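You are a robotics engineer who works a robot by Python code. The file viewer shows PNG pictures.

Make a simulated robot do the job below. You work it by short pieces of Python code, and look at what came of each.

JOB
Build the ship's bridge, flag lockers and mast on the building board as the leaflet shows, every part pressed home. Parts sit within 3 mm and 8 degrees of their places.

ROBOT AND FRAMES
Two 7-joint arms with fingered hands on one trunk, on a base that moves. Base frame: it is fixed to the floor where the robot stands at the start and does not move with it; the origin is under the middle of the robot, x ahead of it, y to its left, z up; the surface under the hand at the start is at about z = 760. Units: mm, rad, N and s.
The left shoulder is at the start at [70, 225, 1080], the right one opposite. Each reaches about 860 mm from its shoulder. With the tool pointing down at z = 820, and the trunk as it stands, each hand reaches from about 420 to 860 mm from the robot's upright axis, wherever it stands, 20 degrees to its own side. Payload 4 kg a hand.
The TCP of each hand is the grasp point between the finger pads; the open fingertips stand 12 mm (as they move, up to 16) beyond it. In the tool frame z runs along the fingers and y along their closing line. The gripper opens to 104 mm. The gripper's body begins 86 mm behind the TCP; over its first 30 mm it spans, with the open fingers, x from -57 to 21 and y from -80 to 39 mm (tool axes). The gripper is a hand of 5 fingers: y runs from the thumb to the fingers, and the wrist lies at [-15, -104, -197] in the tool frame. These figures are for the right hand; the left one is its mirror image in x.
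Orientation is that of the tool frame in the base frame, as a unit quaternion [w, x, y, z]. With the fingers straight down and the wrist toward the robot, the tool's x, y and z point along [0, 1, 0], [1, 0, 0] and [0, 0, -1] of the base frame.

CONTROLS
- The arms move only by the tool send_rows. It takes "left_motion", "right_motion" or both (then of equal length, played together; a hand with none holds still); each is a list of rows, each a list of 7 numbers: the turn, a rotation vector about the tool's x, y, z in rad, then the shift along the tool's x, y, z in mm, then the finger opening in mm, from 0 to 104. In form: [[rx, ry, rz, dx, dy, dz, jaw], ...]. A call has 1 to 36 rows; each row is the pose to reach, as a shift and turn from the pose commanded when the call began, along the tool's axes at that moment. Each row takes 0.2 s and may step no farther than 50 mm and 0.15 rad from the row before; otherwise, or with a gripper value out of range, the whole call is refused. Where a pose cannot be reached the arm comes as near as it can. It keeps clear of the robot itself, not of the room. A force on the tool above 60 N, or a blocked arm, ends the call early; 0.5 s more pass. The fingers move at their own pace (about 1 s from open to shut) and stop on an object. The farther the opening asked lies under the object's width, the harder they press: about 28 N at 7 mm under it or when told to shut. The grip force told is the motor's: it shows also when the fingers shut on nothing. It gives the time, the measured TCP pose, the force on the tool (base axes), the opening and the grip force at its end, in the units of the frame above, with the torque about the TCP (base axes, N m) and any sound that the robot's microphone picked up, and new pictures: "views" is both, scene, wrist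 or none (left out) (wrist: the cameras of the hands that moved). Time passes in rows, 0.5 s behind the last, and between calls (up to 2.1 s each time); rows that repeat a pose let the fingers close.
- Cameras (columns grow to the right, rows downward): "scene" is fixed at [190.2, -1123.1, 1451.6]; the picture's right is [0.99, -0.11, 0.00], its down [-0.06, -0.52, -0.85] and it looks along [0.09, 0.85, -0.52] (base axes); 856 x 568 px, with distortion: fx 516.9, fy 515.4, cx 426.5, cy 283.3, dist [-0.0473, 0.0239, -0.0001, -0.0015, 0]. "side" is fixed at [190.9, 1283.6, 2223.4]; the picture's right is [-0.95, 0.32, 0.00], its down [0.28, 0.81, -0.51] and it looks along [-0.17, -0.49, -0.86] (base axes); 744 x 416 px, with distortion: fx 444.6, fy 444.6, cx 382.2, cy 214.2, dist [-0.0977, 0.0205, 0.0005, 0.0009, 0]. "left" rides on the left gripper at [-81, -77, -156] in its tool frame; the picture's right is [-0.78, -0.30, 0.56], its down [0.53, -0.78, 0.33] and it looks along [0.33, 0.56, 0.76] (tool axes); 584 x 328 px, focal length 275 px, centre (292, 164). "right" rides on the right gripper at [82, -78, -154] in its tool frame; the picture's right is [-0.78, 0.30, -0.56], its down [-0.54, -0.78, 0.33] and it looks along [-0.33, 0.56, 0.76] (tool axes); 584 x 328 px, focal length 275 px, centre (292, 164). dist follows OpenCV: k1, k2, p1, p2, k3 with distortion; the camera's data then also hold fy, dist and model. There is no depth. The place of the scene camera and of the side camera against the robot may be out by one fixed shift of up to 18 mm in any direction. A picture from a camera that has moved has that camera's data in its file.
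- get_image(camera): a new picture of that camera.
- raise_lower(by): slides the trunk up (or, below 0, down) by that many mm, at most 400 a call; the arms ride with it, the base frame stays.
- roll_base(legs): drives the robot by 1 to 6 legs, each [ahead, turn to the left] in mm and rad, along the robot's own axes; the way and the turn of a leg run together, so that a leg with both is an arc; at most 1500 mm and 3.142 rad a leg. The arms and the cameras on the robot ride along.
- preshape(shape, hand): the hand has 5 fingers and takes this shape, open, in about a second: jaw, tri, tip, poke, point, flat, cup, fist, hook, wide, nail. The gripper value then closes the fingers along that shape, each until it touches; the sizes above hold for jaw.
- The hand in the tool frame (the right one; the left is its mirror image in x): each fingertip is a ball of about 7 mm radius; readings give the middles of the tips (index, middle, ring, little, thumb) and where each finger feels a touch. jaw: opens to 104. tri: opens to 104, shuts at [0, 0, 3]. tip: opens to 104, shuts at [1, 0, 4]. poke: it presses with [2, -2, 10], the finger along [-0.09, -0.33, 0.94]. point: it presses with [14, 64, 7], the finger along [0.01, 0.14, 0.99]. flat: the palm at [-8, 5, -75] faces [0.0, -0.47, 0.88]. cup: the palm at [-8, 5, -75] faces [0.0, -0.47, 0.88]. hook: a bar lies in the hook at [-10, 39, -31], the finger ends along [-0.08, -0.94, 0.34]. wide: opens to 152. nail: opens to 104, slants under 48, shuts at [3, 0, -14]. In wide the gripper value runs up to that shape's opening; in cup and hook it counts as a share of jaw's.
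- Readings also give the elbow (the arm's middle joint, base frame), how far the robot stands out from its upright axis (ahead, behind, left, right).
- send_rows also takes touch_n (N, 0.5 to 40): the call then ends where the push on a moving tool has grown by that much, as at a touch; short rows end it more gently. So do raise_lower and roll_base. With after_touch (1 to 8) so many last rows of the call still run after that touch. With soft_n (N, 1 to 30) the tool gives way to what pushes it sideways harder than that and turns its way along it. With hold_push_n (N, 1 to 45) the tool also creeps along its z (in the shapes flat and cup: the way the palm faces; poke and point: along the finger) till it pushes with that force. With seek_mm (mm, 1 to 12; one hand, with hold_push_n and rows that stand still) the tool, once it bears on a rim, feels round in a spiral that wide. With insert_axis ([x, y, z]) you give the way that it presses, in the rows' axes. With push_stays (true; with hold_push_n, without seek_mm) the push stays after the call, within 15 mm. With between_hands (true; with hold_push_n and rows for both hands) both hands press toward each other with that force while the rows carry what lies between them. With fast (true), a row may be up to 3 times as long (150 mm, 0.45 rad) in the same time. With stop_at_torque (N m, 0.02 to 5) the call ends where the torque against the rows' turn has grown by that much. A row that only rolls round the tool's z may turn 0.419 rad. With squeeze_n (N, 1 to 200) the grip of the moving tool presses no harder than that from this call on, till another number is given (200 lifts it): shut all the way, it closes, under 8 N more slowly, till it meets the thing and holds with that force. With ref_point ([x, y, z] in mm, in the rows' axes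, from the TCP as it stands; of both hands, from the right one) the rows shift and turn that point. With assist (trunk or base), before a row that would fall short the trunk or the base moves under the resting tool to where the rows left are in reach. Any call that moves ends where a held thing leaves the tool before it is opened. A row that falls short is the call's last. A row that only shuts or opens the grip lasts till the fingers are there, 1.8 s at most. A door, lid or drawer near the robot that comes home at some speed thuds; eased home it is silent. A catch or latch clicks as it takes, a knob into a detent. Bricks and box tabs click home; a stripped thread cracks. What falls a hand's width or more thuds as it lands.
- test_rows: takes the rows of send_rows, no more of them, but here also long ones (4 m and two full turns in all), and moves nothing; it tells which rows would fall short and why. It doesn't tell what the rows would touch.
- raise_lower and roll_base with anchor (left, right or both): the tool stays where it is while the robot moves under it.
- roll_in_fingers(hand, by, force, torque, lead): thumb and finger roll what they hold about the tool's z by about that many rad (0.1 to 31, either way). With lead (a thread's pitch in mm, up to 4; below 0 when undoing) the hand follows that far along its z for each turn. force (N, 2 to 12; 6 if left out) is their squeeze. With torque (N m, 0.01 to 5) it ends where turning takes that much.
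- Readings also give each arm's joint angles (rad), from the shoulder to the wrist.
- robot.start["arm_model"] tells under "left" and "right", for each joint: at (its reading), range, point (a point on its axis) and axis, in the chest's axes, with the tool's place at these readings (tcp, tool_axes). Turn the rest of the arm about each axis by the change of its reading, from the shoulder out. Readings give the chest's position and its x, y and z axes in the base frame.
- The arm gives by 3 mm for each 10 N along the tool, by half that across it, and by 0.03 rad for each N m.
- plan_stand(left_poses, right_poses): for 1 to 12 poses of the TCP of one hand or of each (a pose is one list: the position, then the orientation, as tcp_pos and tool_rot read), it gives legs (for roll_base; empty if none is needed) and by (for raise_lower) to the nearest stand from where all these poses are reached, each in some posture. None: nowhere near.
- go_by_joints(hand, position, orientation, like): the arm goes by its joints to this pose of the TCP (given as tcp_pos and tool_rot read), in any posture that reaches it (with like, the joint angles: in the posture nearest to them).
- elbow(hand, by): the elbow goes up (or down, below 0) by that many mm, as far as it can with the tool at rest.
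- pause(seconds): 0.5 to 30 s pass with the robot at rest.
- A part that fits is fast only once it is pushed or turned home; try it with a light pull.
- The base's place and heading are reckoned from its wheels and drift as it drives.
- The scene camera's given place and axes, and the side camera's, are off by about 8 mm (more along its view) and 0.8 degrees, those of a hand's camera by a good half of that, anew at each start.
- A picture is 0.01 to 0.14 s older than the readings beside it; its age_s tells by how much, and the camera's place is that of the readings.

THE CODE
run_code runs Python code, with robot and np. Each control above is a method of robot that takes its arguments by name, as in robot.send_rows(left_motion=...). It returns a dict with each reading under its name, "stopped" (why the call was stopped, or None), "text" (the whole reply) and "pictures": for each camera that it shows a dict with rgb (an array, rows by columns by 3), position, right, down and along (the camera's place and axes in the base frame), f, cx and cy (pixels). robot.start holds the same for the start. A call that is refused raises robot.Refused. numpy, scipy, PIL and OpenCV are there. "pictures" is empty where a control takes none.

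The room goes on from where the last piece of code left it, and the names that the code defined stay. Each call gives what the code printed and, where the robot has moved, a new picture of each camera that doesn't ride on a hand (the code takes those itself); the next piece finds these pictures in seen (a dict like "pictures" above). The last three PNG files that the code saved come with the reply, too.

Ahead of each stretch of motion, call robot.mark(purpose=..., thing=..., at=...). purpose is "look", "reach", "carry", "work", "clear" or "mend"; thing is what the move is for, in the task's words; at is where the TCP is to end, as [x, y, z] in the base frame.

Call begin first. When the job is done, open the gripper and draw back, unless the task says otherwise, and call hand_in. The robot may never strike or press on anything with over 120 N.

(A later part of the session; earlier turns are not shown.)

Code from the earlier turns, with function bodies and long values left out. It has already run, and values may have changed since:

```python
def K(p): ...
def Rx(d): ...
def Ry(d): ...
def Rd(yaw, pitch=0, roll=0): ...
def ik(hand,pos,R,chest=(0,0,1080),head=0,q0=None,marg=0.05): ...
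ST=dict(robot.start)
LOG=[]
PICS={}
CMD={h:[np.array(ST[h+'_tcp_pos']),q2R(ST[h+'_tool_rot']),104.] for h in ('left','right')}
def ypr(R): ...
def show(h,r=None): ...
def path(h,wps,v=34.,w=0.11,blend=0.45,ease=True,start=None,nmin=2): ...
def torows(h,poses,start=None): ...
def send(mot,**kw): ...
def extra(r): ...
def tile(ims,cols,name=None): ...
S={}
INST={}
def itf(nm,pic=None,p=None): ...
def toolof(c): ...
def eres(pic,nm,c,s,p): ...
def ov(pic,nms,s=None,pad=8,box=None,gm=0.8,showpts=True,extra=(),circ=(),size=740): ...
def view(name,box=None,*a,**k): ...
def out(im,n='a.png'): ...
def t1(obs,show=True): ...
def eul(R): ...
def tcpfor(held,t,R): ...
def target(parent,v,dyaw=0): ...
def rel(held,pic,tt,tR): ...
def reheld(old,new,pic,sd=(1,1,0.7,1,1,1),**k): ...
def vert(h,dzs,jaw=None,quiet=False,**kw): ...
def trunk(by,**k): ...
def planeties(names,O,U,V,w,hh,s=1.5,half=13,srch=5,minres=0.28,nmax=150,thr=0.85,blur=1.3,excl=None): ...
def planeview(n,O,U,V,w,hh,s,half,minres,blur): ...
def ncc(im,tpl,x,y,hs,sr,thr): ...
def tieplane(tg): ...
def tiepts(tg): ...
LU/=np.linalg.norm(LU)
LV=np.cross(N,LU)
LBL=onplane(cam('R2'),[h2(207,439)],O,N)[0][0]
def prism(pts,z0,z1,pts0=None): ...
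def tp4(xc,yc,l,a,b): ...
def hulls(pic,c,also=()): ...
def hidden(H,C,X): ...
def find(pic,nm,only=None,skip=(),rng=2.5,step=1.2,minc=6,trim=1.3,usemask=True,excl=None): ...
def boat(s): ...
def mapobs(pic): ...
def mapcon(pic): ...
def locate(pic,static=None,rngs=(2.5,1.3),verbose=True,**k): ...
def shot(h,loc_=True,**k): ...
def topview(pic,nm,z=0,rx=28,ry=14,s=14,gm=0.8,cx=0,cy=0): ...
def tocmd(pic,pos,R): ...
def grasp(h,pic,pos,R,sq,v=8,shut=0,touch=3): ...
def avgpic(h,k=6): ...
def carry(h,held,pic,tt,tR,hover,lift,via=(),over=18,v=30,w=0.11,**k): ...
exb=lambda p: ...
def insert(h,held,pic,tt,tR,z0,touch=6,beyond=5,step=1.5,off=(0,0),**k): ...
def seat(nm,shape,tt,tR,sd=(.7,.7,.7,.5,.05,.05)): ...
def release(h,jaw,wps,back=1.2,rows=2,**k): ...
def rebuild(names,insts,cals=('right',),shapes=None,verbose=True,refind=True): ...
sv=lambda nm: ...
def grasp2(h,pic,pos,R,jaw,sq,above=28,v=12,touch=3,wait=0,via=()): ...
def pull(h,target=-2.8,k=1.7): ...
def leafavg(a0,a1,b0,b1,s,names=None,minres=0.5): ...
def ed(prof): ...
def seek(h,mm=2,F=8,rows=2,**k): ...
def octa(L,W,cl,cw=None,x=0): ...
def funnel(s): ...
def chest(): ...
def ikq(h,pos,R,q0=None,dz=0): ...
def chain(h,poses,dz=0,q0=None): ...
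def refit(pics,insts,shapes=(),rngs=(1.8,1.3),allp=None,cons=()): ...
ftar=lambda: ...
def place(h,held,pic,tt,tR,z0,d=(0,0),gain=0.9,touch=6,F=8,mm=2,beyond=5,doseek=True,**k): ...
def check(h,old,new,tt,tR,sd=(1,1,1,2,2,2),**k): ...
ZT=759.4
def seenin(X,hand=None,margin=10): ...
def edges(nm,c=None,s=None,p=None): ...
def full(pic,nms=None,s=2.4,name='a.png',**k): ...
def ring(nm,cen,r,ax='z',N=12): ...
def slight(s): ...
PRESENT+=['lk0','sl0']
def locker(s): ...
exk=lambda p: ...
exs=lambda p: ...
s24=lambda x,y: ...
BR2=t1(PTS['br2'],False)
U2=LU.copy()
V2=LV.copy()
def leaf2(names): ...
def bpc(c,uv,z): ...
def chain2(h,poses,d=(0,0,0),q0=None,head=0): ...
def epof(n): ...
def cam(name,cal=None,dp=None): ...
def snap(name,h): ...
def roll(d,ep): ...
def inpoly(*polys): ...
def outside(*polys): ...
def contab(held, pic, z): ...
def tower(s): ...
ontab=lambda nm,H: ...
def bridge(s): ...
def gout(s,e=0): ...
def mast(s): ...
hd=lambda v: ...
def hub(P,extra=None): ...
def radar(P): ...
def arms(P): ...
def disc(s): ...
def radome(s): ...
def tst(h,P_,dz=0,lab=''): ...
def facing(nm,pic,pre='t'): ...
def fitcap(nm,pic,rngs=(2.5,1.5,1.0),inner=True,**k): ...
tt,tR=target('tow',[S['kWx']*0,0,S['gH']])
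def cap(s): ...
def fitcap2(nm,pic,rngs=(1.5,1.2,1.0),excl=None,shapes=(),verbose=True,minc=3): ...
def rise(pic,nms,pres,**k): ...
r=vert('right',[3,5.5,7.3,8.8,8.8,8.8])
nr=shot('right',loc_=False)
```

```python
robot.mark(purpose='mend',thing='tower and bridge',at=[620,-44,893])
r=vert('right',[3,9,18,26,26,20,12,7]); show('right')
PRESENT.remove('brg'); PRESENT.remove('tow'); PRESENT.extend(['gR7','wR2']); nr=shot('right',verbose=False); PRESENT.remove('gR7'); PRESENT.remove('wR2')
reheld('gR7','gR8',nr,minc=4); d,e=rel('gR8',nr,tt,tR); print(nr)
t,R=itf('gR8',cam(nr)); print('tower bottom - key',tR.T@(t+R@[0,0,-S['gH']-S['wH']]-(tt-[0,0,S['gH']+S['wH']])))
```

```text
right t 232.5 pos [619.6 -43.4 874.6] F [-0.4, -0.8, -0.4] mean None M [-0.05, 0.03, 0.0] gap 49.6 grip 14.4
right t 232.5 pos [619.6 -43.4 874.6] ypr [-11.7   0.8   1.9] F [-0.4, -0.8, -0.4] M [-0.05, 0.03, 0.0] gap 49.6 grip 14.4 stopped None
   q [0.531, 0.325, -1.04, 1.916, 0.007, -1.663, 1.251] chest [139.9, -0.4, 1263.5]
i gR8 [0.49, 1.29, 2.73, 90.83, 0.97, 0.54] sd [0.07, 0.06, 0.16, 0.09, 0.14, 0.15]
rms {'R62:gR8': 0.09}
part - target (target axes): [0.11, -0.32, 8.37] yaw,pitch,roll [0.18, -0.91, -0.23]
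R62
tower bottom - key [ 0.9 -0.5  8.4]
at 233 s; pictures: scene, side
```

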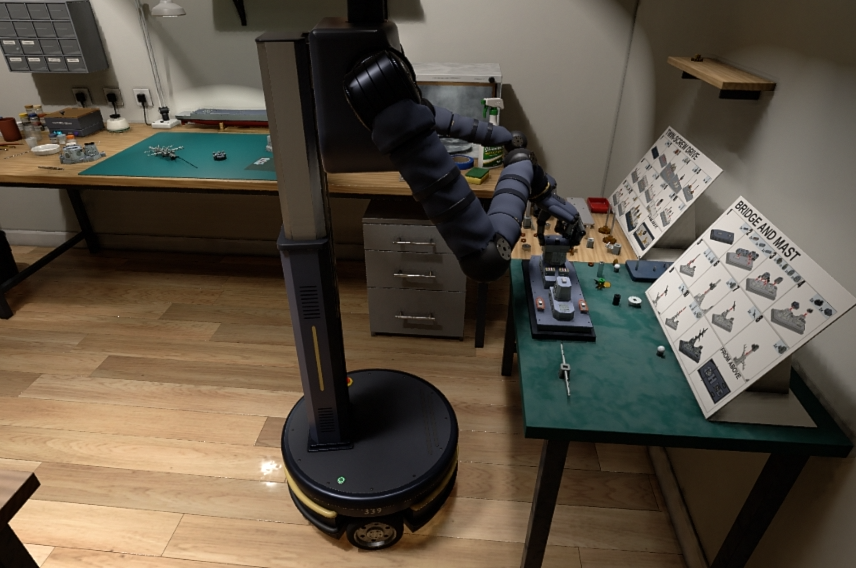

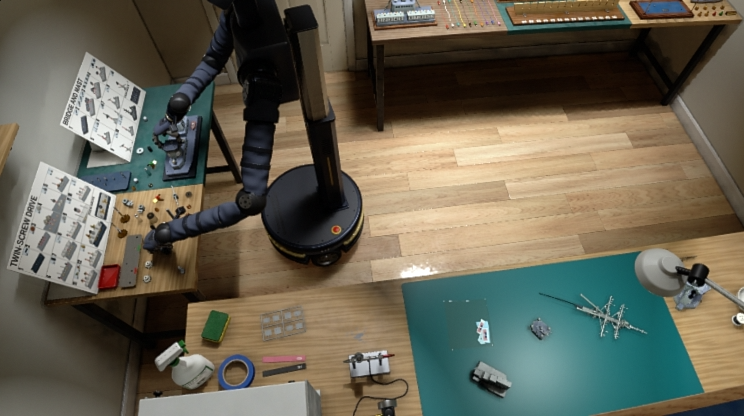

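```python
robot.mark(purpose='work',thing='tower and bridge',at=[619,-43,865])
t2=tt+tR@[-0.3,-0.45,-0.8]; R2=tR@Ry(0.15)@Rx(0.25)
r=insert('right','gR8',nr,t2,R2,8,touch=9,beyond=6.5)
PRESENT.extend(['tow','brg']); nr=shot('right',loc_=False); print(nr); rise(nr,['fdh','tow','brg'],PRESENT)
```

```text
STOPPED: stopped in row 11 (right hand): the force on the tool changed by as much as was asked; the commanded pose now lies on the row's line, as far along as the tool got
right t 235.4 pos [619.6 -44.1 864.9] ypr [-11.7   0.3   0.9] F [0.7, -0.6, 2.1] M [-0.01, 0.0, 0.0] gap 49.8 grip 15.0 stopped stopped in row 11 (right hand): the force on the tool changed by as much as was asked; the commanded pose now lies on the row's line, as far along as the tool got
   q [0.525, 0.316, -1.047, 1.887, -0.002, -1.653, 1.246] chest [139.7, -0.5, 1263.4]
  >> right joints allow a turn about the tool's z of: [0.698, -4.363]
  >> stopped in row 11 (right hand): the force on the tool changed by as much as was asked; the commanded pose now lies on the row's line, as far along as the tool got
by the readings the part is -0.5 above its seat
R63
R63 fdh dz only 0.11 free [-0.05, 0.0, 0.09, -0.05, -0.02, 0.43]
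R63 tow dz only -0.30 free [0.21, -0.73, -2.12, 0.49, -1.03, -0.46]
R63 brg dz only 0.10 free [0.09, -0.4, -0.66, -0.42, 0.16, 0.55]
at 235 s; pictures: scene, side
```

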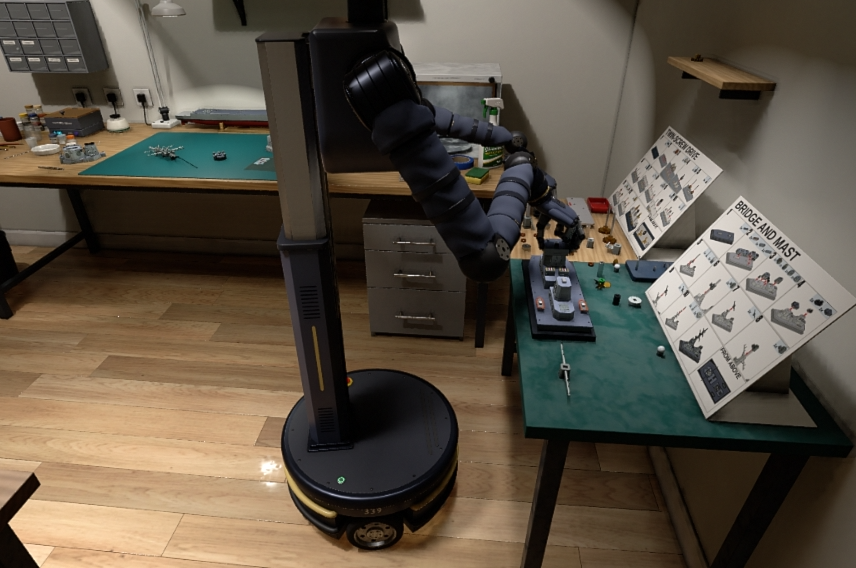

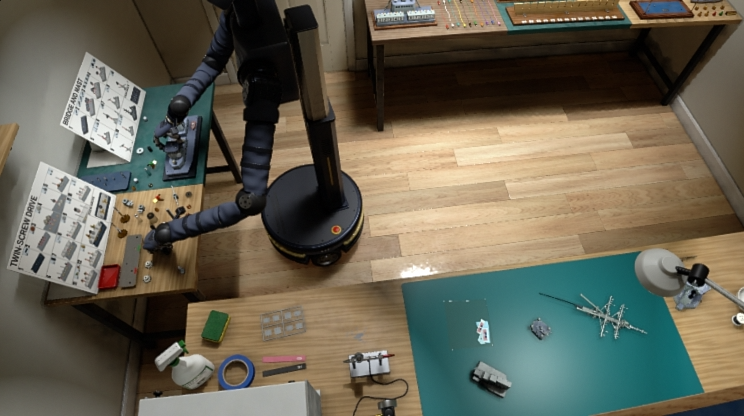

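```python
robot.mark(purpose='mend',thing='tower',at=[619,-43,843])
tw,tRw=itf('tow'); gR=Rd(eul(tRw)[0]-90,0,-12); gp=tw+[0,0,-6.5]+gR@np.array([0,1.0,0])
PICS[nr]['cmd']=list(CMD['right']); cp,cR=tocmd(nr,gp,gR); p,Rc,_=CMD['right']; print(p,cp)
ps=[(p+[0,0,0.5],Rc,68)]*2+path('right',[(cp+[0,0,14],cR,68),(cp,cR,68)],start=[p+[0,0,0.5],Rc,68],v=10,w=0.08)
r=send({'right':ps},touch_n=2.5); show('right'); extra(r); print(r.get('right_touch'))
nr=shot('right'); print(nr); full(nr,['fdh','tow','brg'])
nl=shot('left',verbose=False); print(nl,ST['left_fingertips'],r.get('left_touch'),ST['left_finger_gap']); out(view(nl,(240,170,360,280),7,gm=0.45),'b.png')
```

```text
[617.5 -44.1 865.6] [619.  -42.8 845.3]
right t 238.3 pos [620.2 -42.5 843.4] ypr [-11.4  -0.1 -11.9] F [-0.8, 0.7, -0.1] M [0.0, 0.04, 0.02] gap 67.3 grip 0.0 stopped None
   q [0.586, 0.213, -1.136, 1.723, -0.059, -1.775, 1.171] chest [140.0, -0.3, 1263.5]
  >> right joints allow a turn about the tool's z of: [0.524, -4.189]
None
d R64 [-1.61, 0.08, 0.97, 0.4, 0.46, 1.38] sd [0.28, 0.17, 0.21, 0.06, 0.04, 0.06]
rms {'R64:deck': 0.05, 'R64:fdh': 0.06, 'R64:adh': 0.07, 'R64:tow': 0.3, 'R64:brg': 0.21}
map 106 0.03
true-cmd [1.88, -0.56, -0.18] [-0.48, -0.29, 0.01]
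R64
L26 [[-7.6, 16.3, 4.3], [8.6, 16.3, 4.1], [24.6, -4.7, -66.1], [36.8, -5.7, -71.0], [-1.0, -14.4, 1.4]] [[-8.2, 12.8, 4.5], [9.3, 12.2, 5.1], None, None, [2.6, -15.1, 10.5]] 17.5
at 238 s; pictures: scene, side, a.png, b.png
```

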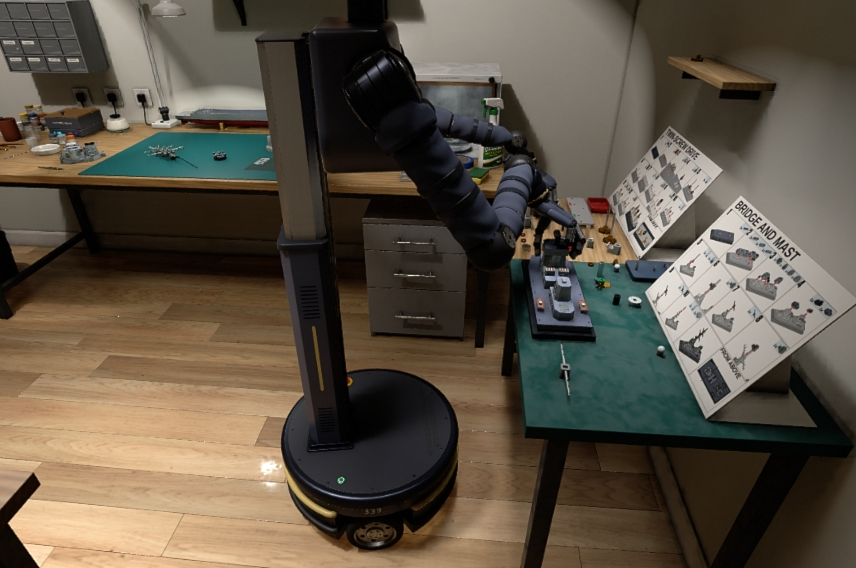

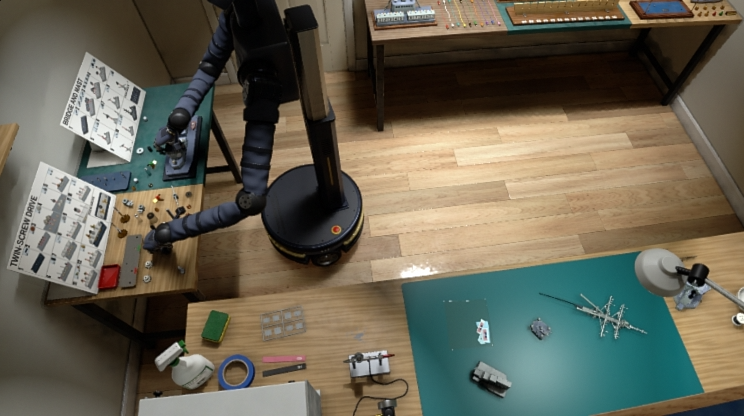

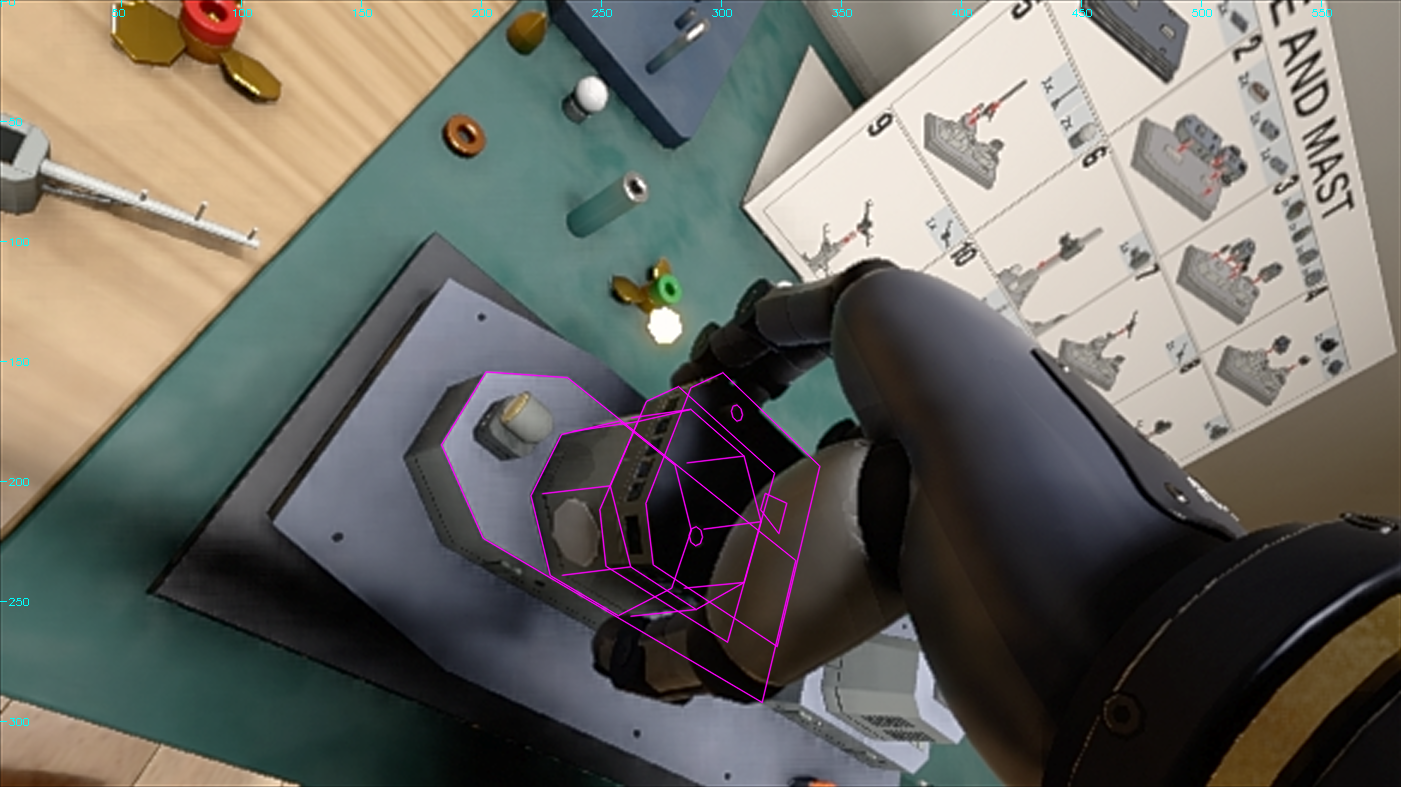

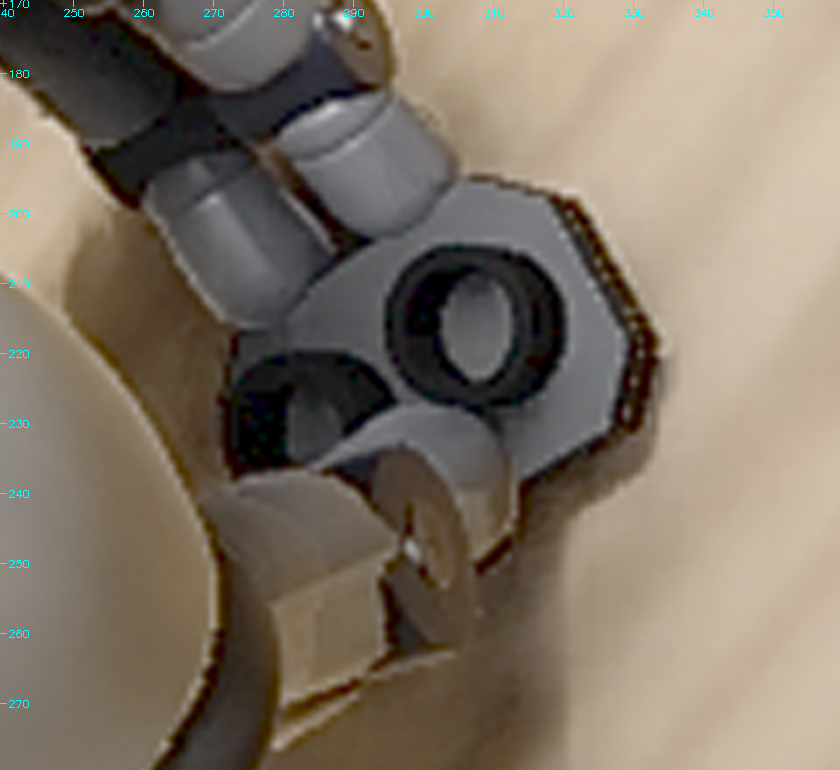

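```python
gp=tw+[0,0,-6.5]-gR@np.array([0,0.0,0]); cp,cR=tocmd(nr,gp,gR); print(CMD['right'][0],cp)
r=send({'right':[(cp,cR,66),(cp,cR,0),(cp,cR,0)]},squeeze_n=16); show('right'); extra(r); print(ST['right_fingertips'],r.get('right_touch'))
robot.mark(purpose='work',thing='tower',at=[619,-43,843])
r=vert('right',[-1.2,-2.4,-3.6,-4.8,-6,-7],touch_n=9); show('right'); print([l for l in r['text'].split('\n') if 'heard' in l])
```

```text
[619.  -42.8 845.3] [617.5 -42.5 845.3]
right t 240.1 pos [620.6 -42.8 842.5] ypr [-10.9  -0.1 -11.8] F [0.0, 0.3, -0.4] M [-0.04, 0.0, 0.0] gap 45.5 grip 15.9 stopped None
   q [0.583, 0.216, -1.14, 1.728, -0.061, -1.77, 1.169] chest [140.0, -0.5, 1263.5]
  >> right joints allow a turn about the tool's z of: [0.524, -4.189]
[[8.6, 30.0, 4.4], [-8.3, 30.3, 2.9], [-24.6, -7.1, -61.8], [-36.2, -8.1, -67.3], [-0.4, -32.6, 3.4]] [[9.5, 26.0, 3.8], [-7.7, 25.3, 4.1], None, None, [0.3, -28.0, 2.5]]
right t 241.9 pos [621.  -42.9 842.4] F [0.6, -0.3, 1.2] mean None M [0.02, 0.01, -0.04] gap 45.6 grip 15.7
  >> heard: snap
  >> stopped in row 6 (right hand): the force on the tool changed by as much as was asked; the commanded pose now lies on the row's line, as far along as the tool got
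right t 241.9 pos [621.  -42.9 842.4] ypr [-10.8  -0.  -11.9] F [0.6, -0.3, 1.2] M [0.02, 0.01, -0.04] gap 45.6 grip 15.7 stopped stopped in row 6 (right hand): the force on the tool changed by as much as was asked; the commanded pose now lies on the row's line, as far along as the tool got
   q [0.581, 0.215, -1.136, 1.724, -0.063, -1.77, 1.168] chest [139.6, -0.6, 1263.4]
['heard: snap']
at 242 s; pictures: scene, side
```

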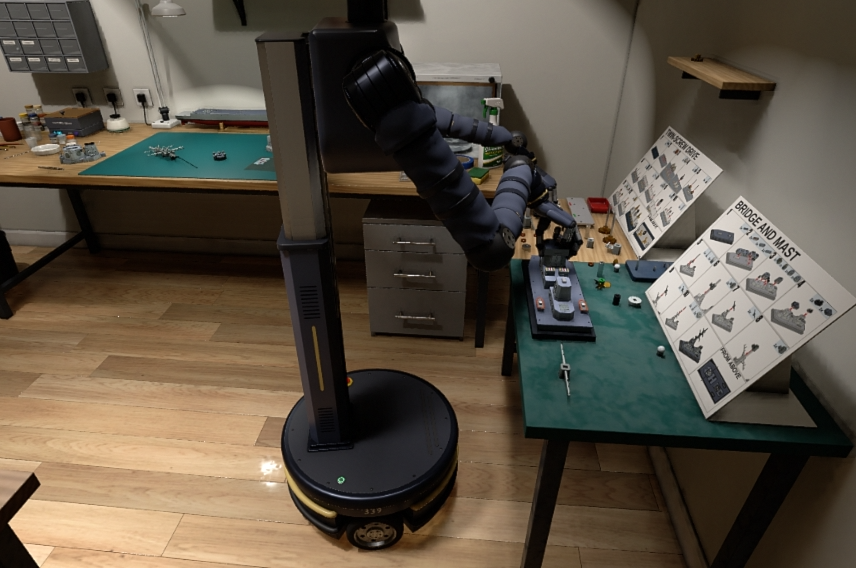

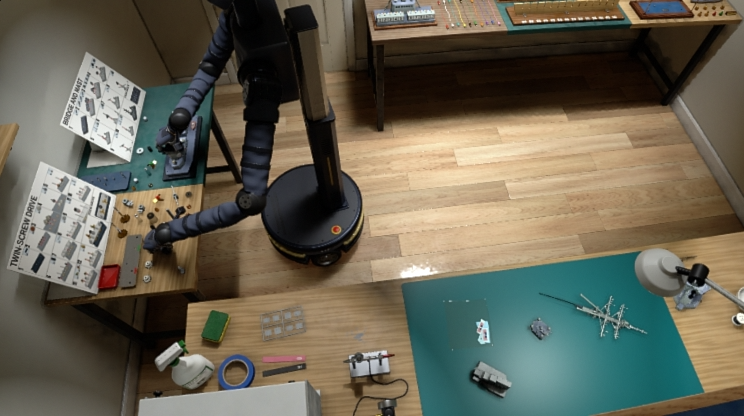

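```python
r=vert('right',[1.2,2.3,2.3,2.3]); nr=shot('right',loc_=False); print(nr); rise(nr,['fdh','tow','brg'],PRESENT)
```

```text
right t 242.8 pos [620.6 -43.1 842.8] F [3.2, -1.2, -1.0] mean [2.48, -0.63, -1.5] M [0.01, -0.02, -0.01] gap 45.2 grip 16.3
R65
R65 fdh dz only 0.16 free [0.01, -0.13, 0.03, -0.05, 0.15, 0.03]
R65 tow dz only 0.15 free [0.56, -0.8, -1.07, 0.32, -0.76, 0.65]
R65 brg dz only 0.51 free [-0.36, 0.03, 0.56, -0.9, -0.14, 0.71]
at 243 s; pictures: scene, side
```

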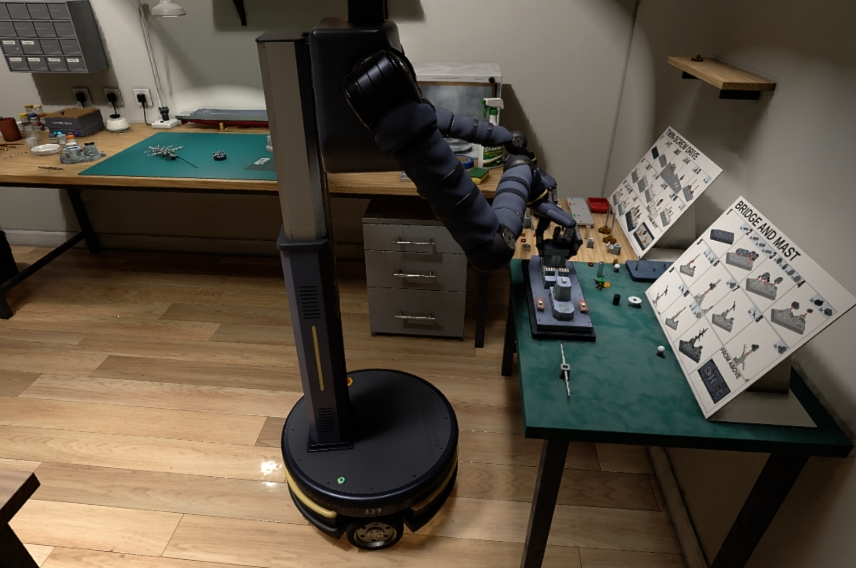

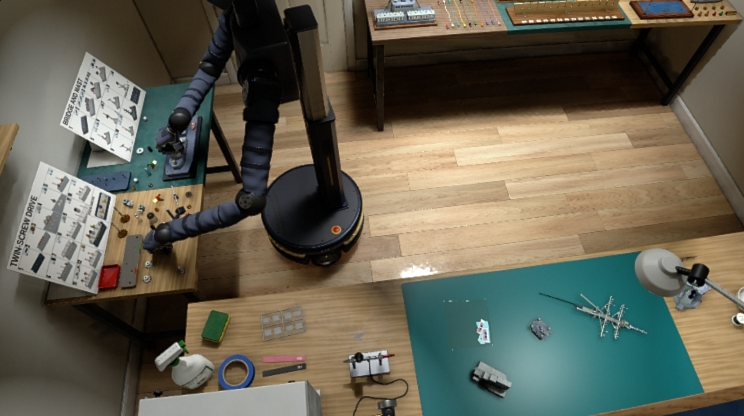

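```python
nl=shot('left',verbose=False); print(nl,ST['left_fingertips'],r.get('left_touch'),r.get('left_mean force'))
visU=outside([(268,217),(278,218),(284,211),(296,204),(305,191),(325,190),(338,220),(334,236),(315,241),(313,231),(303,225),(292,228),(283,234),(268,236)])
for p_ in ['L25','L26',nl]:
    res=[]
    for ro in (-15,-22,-30):
      for dx in (-3,-0.5):
        for dz in (-7,-10):
            p=np.array([dx,0.3,dz,91,0,ro]); INST['cU']=dict(INST['cL3'],p=p.copy(),p0=p.copy(),sd=np.array([3,3,3,5,6,8]))
            fitcap2('cU',p_,rngs=(3,2,1.4,1.0),excl=visU,verbose=False); e=eres(p_,'cU',cam(p_),S,INST['cU']['p']); res.append((np.mean(np.minimum(e**2,.5)),len(e),INST['cU']['p'].copy()))
    b=min(res,key=lambda b:b[0]); INST['cU']['p']=b[2]; fitcap2('cU',p_,rngs=(1.0,),excl=visU,verbose=False)
    t,R=itf('cU',cam(p_)); low=min((t+R@np.r_[x,y,-S['cH']])[2] for x,y in octa(S['cL'],S['cW'],S['cc']))
    print(p_,round(b[0],3),b[1],np.round(INST['cU']['p'],1),'lowest above table %.1f'%(low-ZT))
c=cam(nl); tp_,tR_=toolof(c)
out(ov(nl,['cU'],box=(255,180,345,265),s=10,gm=0.45,circ=[(tp_+tR_@np.array(t),7) for t in PICS[nl]['tips']]),'a.png')
```

```text
L27 [[-8.5, 17.7, 3.0], [9.5, 15.7, 3.0], [24.6, -4.7, -66.1], [36.8, -5.7, -71.0], [-1.0, -14.4, 1.4]] [[-8.6, 11.8, 5.0], [8.7, 10.6, 4.0], None, None, [3.8, -14.6, 9.9]] [-0.24, 0.33, -0.62]
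L25 0.043 248 [ -1.7  -0.3  -6.9  90.1  -1.  -14.6] lowest above table 4.3
L26 0.036 256 [ -0.8  -1.1  -7.8  92.   -0.9 -12.6] lowest above table 3.6
L27 0.039 258 [ -1.2  -0.9  -7.9  92.1  -2.  -13.5] lowest above table 2.9
at 243 s; pictures: a.png
```

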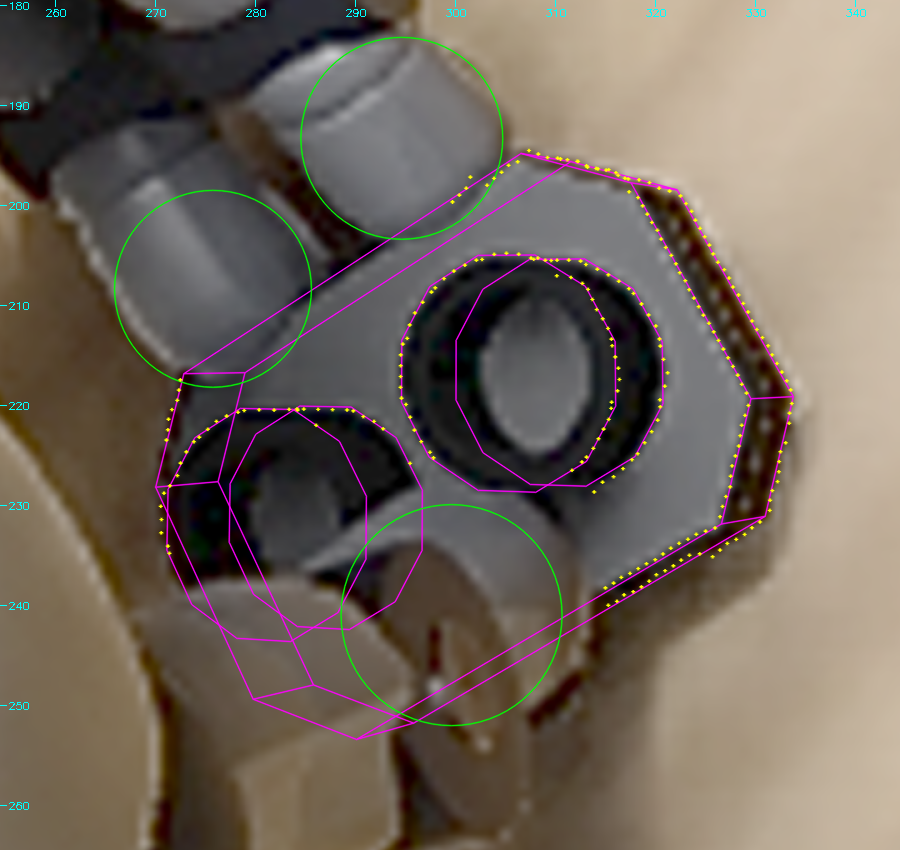

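```python
tile([view('R55',(170,0,310,160),4.6),view('R64',(170,0,310,160),4.6)],2,'a.png')
tile([view('L13',(190,15,330,205),3.8),view('L5',(220,0,360,110),4.6)],2,'b.png')
```

```text
at 243 s; pictures: a.png, b.png
```

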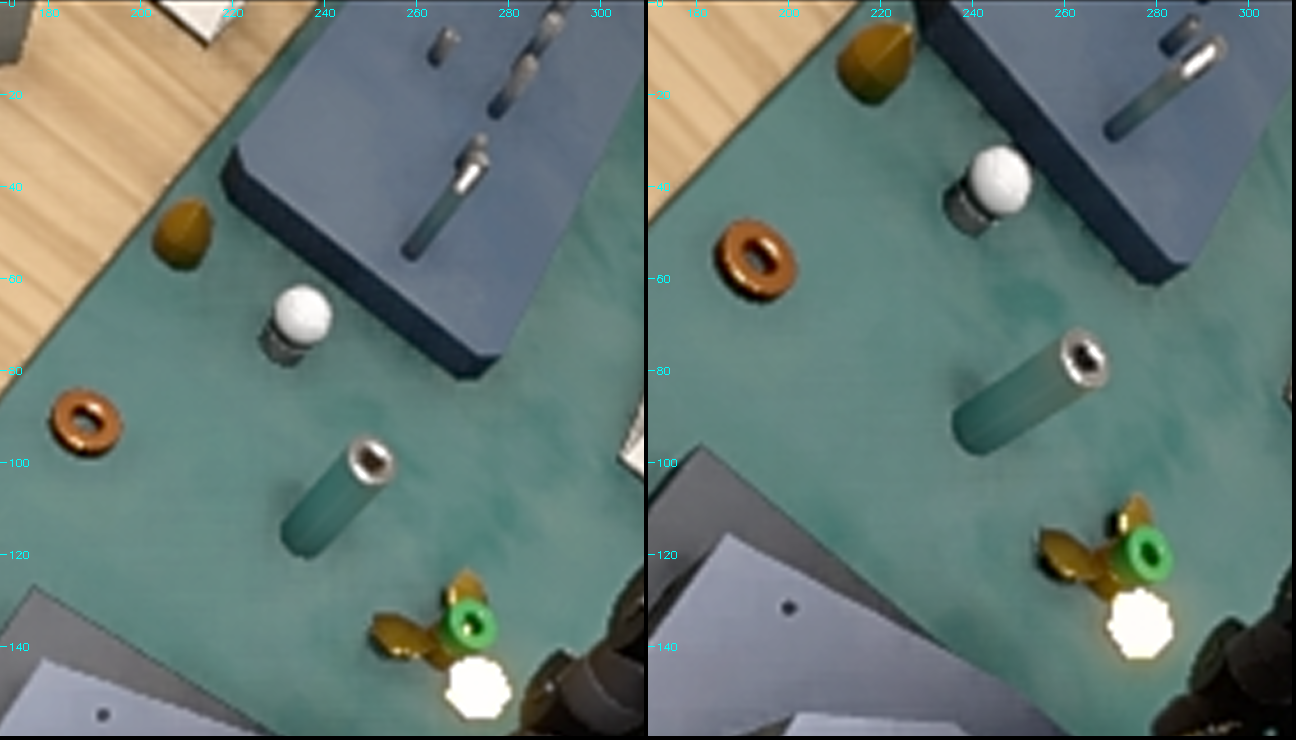

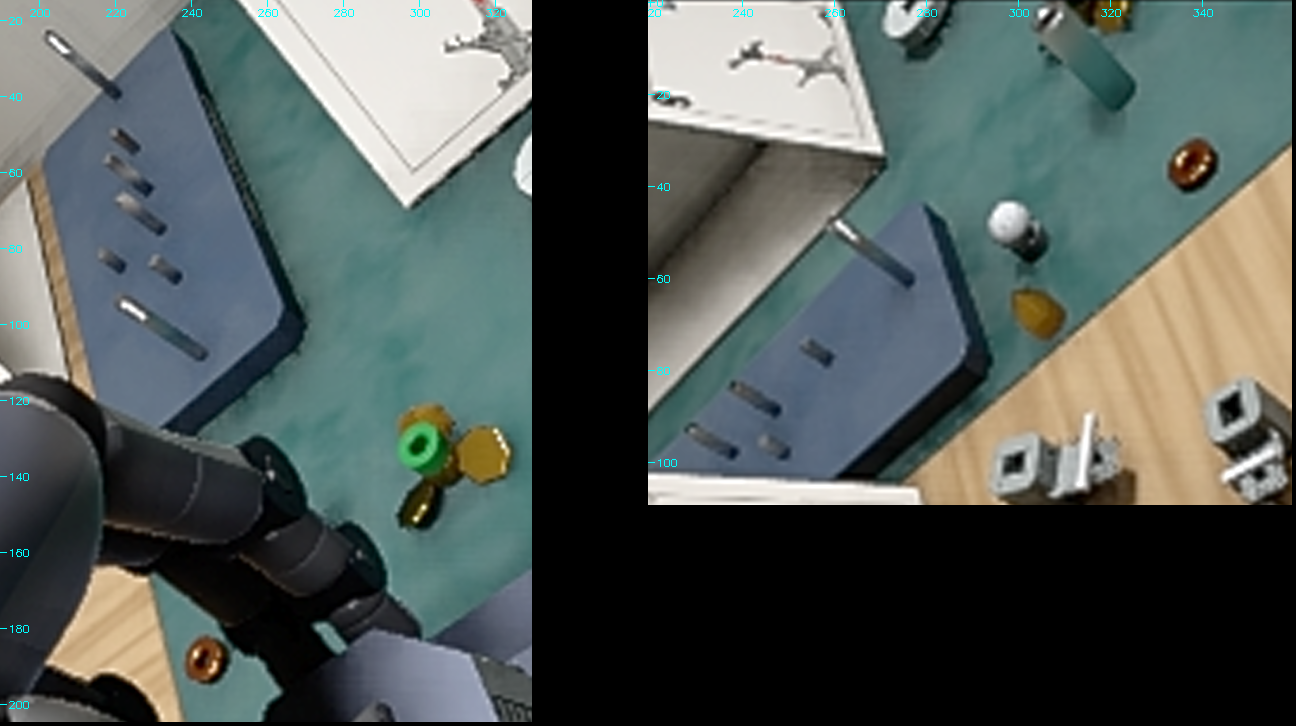

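```python
sl_=t1({'R55':(250.3,99.7),'R64':(264.5,77.5),'L5':(306.5,3.3)}); pn=t1({'R55':(274,35),'R64':(292.5,10.5),'L13':(222,94.5),'L5':(260,48)}); cn=t1({'R55':(211.5,43.5),'R64':(225,5.5),'L5':(299.5,63.3)})
pa=t1({'R55':(277.5,77),'R64':(286.5,57),'L5':(279,43.5)}); pb=t1({'R55':(221,34),'L5':(289,74)})
OBS={'sleeve':(sl_[:2],6,sl_[2]),'pin':(pn[:2],3,pn[2]+2),'cone':(cn[:2],7,cn[2]),'spacer':((742.8,-155.2),7,786),'gprop':((740,-73),24,785),'rprop':((727,111),24,785),'drum':((751,204),16,803),'sleeve2':((805,188),6,808),
     'shaft1':((871,226),3,862),'gear1':((871,226),19,775),'shaft2':((854,163),3,862),'gear2':((854,163),19,775),'cone2':((756,149),7,778),'gear3':((771.6,339.4),13,785),'gear3s':((771.6,339.4),3,797)}
for s_ in np.linspace(0,1,9): OBS[f'plate{s_:.2f}']=(pa[:2]+(pb[:2]-pa[:2])*s_+np.array([8,-1.]),8,pa[2])
def handsph(h,shape,gap):
    """spheres (tool frame) roughly covering the hand; gap = distance of the tips' middles from the TCP"""
    o=[]
    def ch(P,r0,r1):
        P=np.array(P,float); n=len(P)-1
        for i in range(n):
            for s in np.linspace(0,1,5): o.append(np.r_[P[i]+(P[i+1]-P[i])*s,r0+(r1-r0)*(i+s)/n])
    mid=max(36,gap+16)
    xs=[9,-9] if shape=='tri' else [1]
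    for x,xk in zip(xs,[9,-10]): ch([(x,gap,3.5),(x,(gap+mid)/2+3,-17),(xk*.7+x*.3,mid,-42),(xk,30,-80)],7.5,10)
    for x in ([-27,-42] if shape=='tri' else [-9,-26,-41]): ch([(x,-5,-58),(x,4,-38),(x,24,-36),(x,28,-78)],8,10)
    ch([(0,-gap,3),(0,-gap-13,-18),(-2,-max(gap+18,36),-42)],8.5,12); ch([(-2,-max(gap+16,38),-50),(-4,-50,-90)],17,20)
    for x in (-38,-18,2):
        for y,z in ((18,-92),(-10,-102),(-40,-115),(-65,-140)): o.append((x,y,z,20))
    o+=[(-15,-104,-197,45),(-15,-85,-160,38),(82,-78,-165,25),(45,-85,-170,20)]
    o=np.array(o,float)
    if h=='left': o[:,0]*=-1
    return o
def clear(h,shape,gap,pos,R,extra={},top=3):
    Sp=handsph(h,shape,gap); P=Sp[:,:3]@R.T+pos; res={}
    for k,(c,r_,zt) in {**OBS,**extra}.items():
        dr=np.linalg.norm(P[:,:2]-np.array(c),axis=1)-r_; dz=P[:,2]-zt
        res[k[:5] if k.startswith('plate') else k]=min(res.get(k[:5] if k.startswith('plate') else k,1e9),(np.where(dz<0,dr,np.hypot(np.maximum(dr,0),dz))-Sp[:,3]).min())
    for nm,B,U,V,w in (('leaf1',LBL,LU,LV,425),('leaf2',BR2-U2*425,U2,V2,425)):
        a=np.clip((P-B)@U,0,w); b=np.clip((P-B)@V,-8,305); res[nm]=(np.linalg.norm(P-(B+a[:,None]*U+b[:,None]*V),axis=1)-Sp[:,3]).min()
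    return [(k,round(float(v),1)) for k,v in sorted(res.items(),key=lambda kv:kv[1])[:top]]
for y in (-50,-35,-20,0): print('rad1',y,clear('right','tip',19,np.array([757,-346,772.6]),Rd(y)))
for y in (-40,-20,0,25,50,70,90): print('rad2',y,clear('right','tip',18,np.array([809.9,-6.6,772.6]),Rd(y)))
for y in (-60,-30,0,30,50,70,90): print('disc',y,clear('right','tri',27,np.array([786.4,-161.5,773]),Rd(y)))
print('colA',clear('left','tri',22,np.array([852,91,780]),Rd(51.8,0,-25),{'colB':((793,137),11,782),'colBr':((799,154),9,782)}))
print('colB',clear('left','tri',20,np.array([792.8,136.8,777]),Rd(-20.7)))
print('yardS',clear('left','tri',20,np.array([657,126.6,775]),Rd(9.5)))
```

```text
[755.1 -26.5 800.8] err 0.11
[850.5 -30.3 814.5] err 0.53
[821.1  28.7 779.8] err 0.62
[832.3 -62.9 774.7] err 1.32
[845.3  22.9 777.5] err 0.08
rad1 -50 [('leaf1', 7.1), ('spacer', 143.6), ('gprop', 181.6)]
rad1 -35 [('leaf1', 5.1), ('spacer', 142.8), ('gprop', 180.1)]
rad1 -20 [('leaf1', 3.7), ('spacer', 149.0), ('gprop', 187.3)]
rad1 0 [('leaf1', 4.3), ('spacer', 167.8), ('gprop', 208.3)]
rad2 -40 [('pin', -1.7), ('plate', 2.9), ('cone', 19.0)]
rad2 -20 [('plate', 1.0), ('pin', 6.0), ('sleeve', 20.1)]
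rad2 0 [('plate', 0.6), ('pin', 3.6), ('sleeve', 11.0)]
rad2 25 [('pin', -8.7), ('plate', 4.2), ('sleeve', 8.3)]
rad2 50 [('pin', -6.4), ('cone', 1.2), ('plate', 11.7)]
rad2 70 [('cone', -2.5), ('pin', -0.7), ('plate', 19.3)]
rad2 90 [('cone', 1.0), ('pin', 12.0), ('plate', 18.4)]
disc -60 [('leaf1', 6.6), ('spacer', 18.8), ('gprop', 26.1)]
disc -30 [('spacer', 0.1), ('leaf1', 3.3), ('gprop', 35.6)]
disc 0 [('spacer', -7.5), ('leaf1', 3.5), ('gprop', 54.8)]
disc 30 [('leaf1', 5.3), ('spacer', 10.5), ('plate', 60.6)]
disc 50 [('leaf1', 4.0), ('spacer', 22.1), ('gprop', 51.3)]
disc 70 [('leaf1', 6.9), ('spacer', 31.2), ('gprop', 39.1)]
disc 90 [('leaf1', 12.6), ('spacer', 25.8), ('gprop', 30.8)]
colA [('colB', 9.2), ('shaft2', 12.6), ('colBr', 13.4)]
colB [('cone2', -1.0), ('sleeve2', 2.6), ('shaft2', 7.4)]
yardS [('rprop', 8.9), ('cone2', 56.6), ('drum', 58.8)]
at 243 s; pictures: none, as the robot has not moved
```

```python
for y in (-110,-95,-80,-65,-40,-20,0):
    for ro in (0,18):
        pos=np.array([809.9,-6.6,772.6]); q,e=ik('left',pos,Rd(y,0,ro),chest(),0,q0=ST['left_joint angles'])
        print('rad2 L',y,ro,clear('left','tip',18,pos,Rd(y,0,ro)),'ik %.1f j4 %.2f'%(e,q[3]))
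for y,ro in ((-55,0),(-55,8),(-70,8),(-40,8),(80,-15),(60,-20)):
    pos=np.array([757,-346,772.6]); q,e=ik('right',pos,Rd(y,0,ro),chest(),0,q0=ST['right_joint angles'])
    print('rad1',y,ro,clear('right','tip',19,pos,Rd(y,0,ro),top=1),'ik %.1f'%e,np.round(q,2).tolist())
tc,tRc=target('fun',[0,0,S['cH']]); hpL,hRL=tcpfor('cU',tc+[0,0,10],tRc); print(hpL,ypr(hRL))
p,Rc,_=CMD['right']
psR=[(p-[0,0,1],Rc,70)]*2+path('right',[(p+[0,0,70],Rc,70),([690,-230,915],Rd(-35,0,2),70),([742,-340,872],Rd(-55,0,8),70)],start=[p-[0,0,1],Rc,70],v=34)
pl=CMD['left'][0]
psL=path('left',[(pl+[0,0,50],None),(pl+[18,-20,160],Rd(-34,-3,0)),([690,160,950],Rd(-25,-10,0)),(hpL+[20,80,65],hRL),(hpL+[0,0,22],hRL),(hpL,hRL)],v=32,w=0.09)
print(len(psL),len(psR)); psR+= [psR[-1]]*(len(psL)-len(psR))
print(robot.test_rows(left_motion=torows('left',psL),right_motion=torows('right',psR))['text'][:300])
```

```text
rad2 L -110 0 [('pin', -6.5), ('cone', -3.7), ('plate', 16.9)] ik 58.6 j4 0.13
rad2 L -110 18 [('cone', -4.2), ('pin', 7.7), ('sleeve', 12.6)] ik 23.1 j4 0.13
rad2 L -95 0 [('pin', -10.3), ('cone', -2.5), ('plate', 22.6)] ik 42.3 j4 0.13
rad2 L -95 18 [('cone', -0.7), ('pin', 3.2), ('plate', 21.9)] ik 5.5 j4 0.13
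rad2 L -80 0 [('pin', -4.4), ('cone', 2.5), ('plate', 16.6)] ik 25.6 j4 0.13
rad2 L -80 18 [('pin', -1.5), ('cone', 4.8), ('plate', 17.3)] ik 0.0 j4 0.53
rad2 L -65 0 [('pin', 1.5), ('cone', 8.9), ('plate', 10.8)] ik 9.3 j4 0.13
rad2 L -65 18 [('pin', 2.7), ('cone', 10.4), ('plate', 12.4)] ik 0.0 j4 0.71
rad2 L -40 0 [('plate', 4.2), ('pin', 5.7), ('cone', 19.0)] ik 0.0 j4 0.59
rad2 L -40 18 [('plate', 4.9), ('pin', 10.3), ('cone', 18.1)] ik 0.0 j4 0.78
rad2 L -20 0 [('pin', -1.8), ('plate', 0.9), ('cone', 21.8)] ik 0.0 j4 0.72
rad2 L -20 18 [('plate', 0.7), ('pin', 2.1), ('sleeve', 10.4)] ik 0.0 j4 0.66
rad2 L 0 0 [('plate', 0.2), ('pin', 5.5), ('sleeve', 12.8)] ik 0.0 j4 0.70
rad2 L 0 18 [('pin', -5.8), ('plate', -0.3), ('sleeve', 6.2)] ik 0.6 j4 0.20
rad1 -55 0 [('leaf1', 8.0)] ik 0.0 [0.62, 0.48, -0.74, 1.14, 0.09, -1.31, 1.46]
rad1 -55 8 [('leaf1', 7.8)] ik 0.0 [0.53, 0.53, -0.69, 1.24, 0.09, -1.21, 1.53]
rad1 -70 8 [('leaf1', 10.9)] ik 0.0 [0.58, 0.44, -0.66, 1.15, 0.01, -1.37, 1.72]
rad1 -40 8 [('leaf1', 5.6)] ik 0.0 [0.51, 0.61, -0.7, 1.28, 0.2, -1.03, 1.3]
rad1 80 -15 [('leaf1', 17.6)] ik 0.0 [0.75, 0.6, -0.71, 0.71, 1.64, -1.07, -1.86]
rad1 60 -20 [('leaf1', 15.2)] ik 0.0 [0.57, 0.71, -0.71, 1.08, 1.42, -0.71, -1.32]
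[ 593.9 -189.7  880. ] [-13.3 -13.5  -2.5]
25 16
every row is in reach
left fingertips at the last pose, as now bent (base frame): [[608.0, -203.0, 873.0], [612.0, -185.0, 874.0], [611.0, -165.0, 945.0], [614.0, -153.0, 949.0], [581.0, -188.0, 882.0]]
right fingertips at the last pose, as now bent (base frame): [[768.0, -360.0, 869.0], [754.0, -36
at 243 s; pictures: scene, side
```

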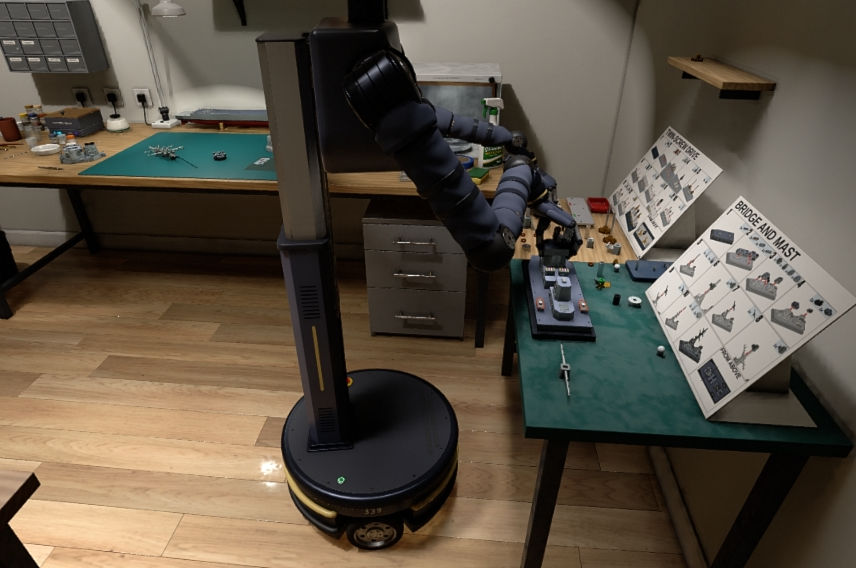

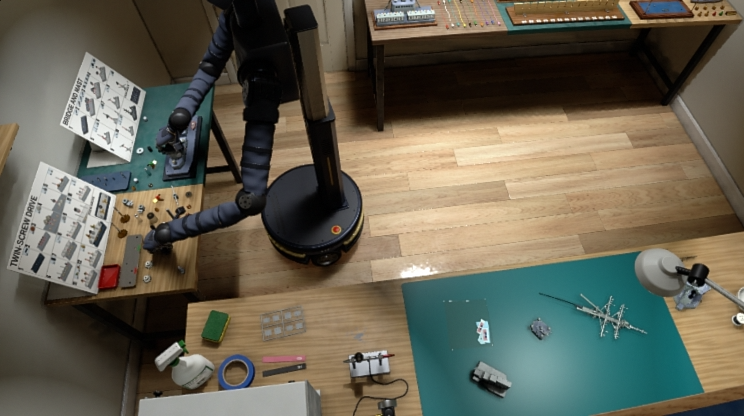

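```python
psR=[(p-[0,0,1],Rc,70)]*2+path('right',[(p+[0,0,70],Rc,70),([685,-240,915],Rd(30,0,-15),70),([740,-358,868],Rd(70,0,-18),70)],start=[p-[0,0,1],Rc,70],v=34,w=0.12)
print(len(psL),len(psR)); psR+= [psR[-1]]*(len(psL)-len(psR))
t_=robot.test_rows(left_motion=torows('left',psL),right_motion=torows('right',psR))['text']; print(t_[:100])
assert t_.startswith('every')
robot.mark(purpose='carry',thing='funnel cap',at=hpL.round().tolist())
r=send({'left':psL,'right':psR}); show('left'); show('right'); extra(r); print(ST['left_fingertips'],r.get('left_touch'),ST['left_elbow'])
PRESENT.append('cU'); nl=shot('left'); PRESENT.remove('cU'); PICS[nl]['present'].remove('cU')
INST['cU2']=dict(INST['cU'],p=INST['cU']['p'].copy(),p0=INST['cU']['p'].copy(),sd=np.array([1.5,1.5,1.5,3,3,3])); fitcap2('cU2',nl,rngs=(2,1.4,1.0),excl=visU); d,e=rel('cU2',nl,tc,tRc); print(nl)
full(nl,['deck','adh','fun','cU2','brg','fdh']); out(ov(nl,['cU2','fun'],box=(250,175,375,285),s=8,gm=0.5),'b.png')
```

```text
25 18
every row is in reach
left fingertips at the last pose, as now bent (base frame): [[608.0, -203.0, 8
left t 248.3 pos [ 595.7 -189.3  878.9] ypr [-13.3 -13.1  -2.4] F [-0.1, -0.2, -0.2] M [0.01, 0.0, 0.0] gap 17.6 grip 12.2 stopped None
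   q [1.035, -0.164, -1.487, 1.306, 0.635, -1.41, 1.255] chest [140.1, -1.0, 1263.6]
right t 248.3 pos [ 740.2 -358.2  868. ] ypr [ 69.7   0.  -17.8] F [-0.3, 0.1, 0.0] M [0.01, 0.02, -0.04] gap 69.6 grip 0.1 stopped None
   q [0.761, 0.951, -0.927, 1.269, 1.698, -0.857, -1.354] chest [140.1, -1.0, 1263.6]
  >> left joints allow a turn about the tool's z of: [1.745, -0.349]
  >> right joints allow a turn about the tool's z of: [0.524, -2.094]
[[-8.5, 17.7, 3.0], [9.5, 15.7, 3.0], [24.6, -4.7, -66.1], [36.8, -5.7, -71.0], [-1.0, -14.4, 1.4]] [[-9.2, 12.2, 5.8], [9.4, 10.3, 3.5], None, None, [3.8, -14.9, 10.1]] [489.4, 151.8, 1101.8]
d L28 [0.42, -1.37, 0.54, 0.01, -0.0, 1.12] sd [0.4, 0.27, 0.23, 0.08, 0.11, 0.08]
rms {'L28:deck': 0.07, 'L28:fdh': 0.22, 'L28:adh': 0.08, 'L28:tow': 0.36, 'L28:brg': 0.1}
map 43 0.06
true-cmd [1.09, -1.46, 0.04] [-0.06, 0.27, 0.07]
i cU2 [-1.58, -1.69, -6.58, 89.65, -2.2, -16.75] sd [0.12, 0.09, 0.23, 0.31, 0.3, 0.33]
rms {'L28:cU2': 0.29}
part - target (target axes): [-1.94, -1.27, 11.4] yaw,pitch,roll [-2.53, 0.32, -3.57]
L28
at 248 s; pictures: scene, side, a.png, b.png
```

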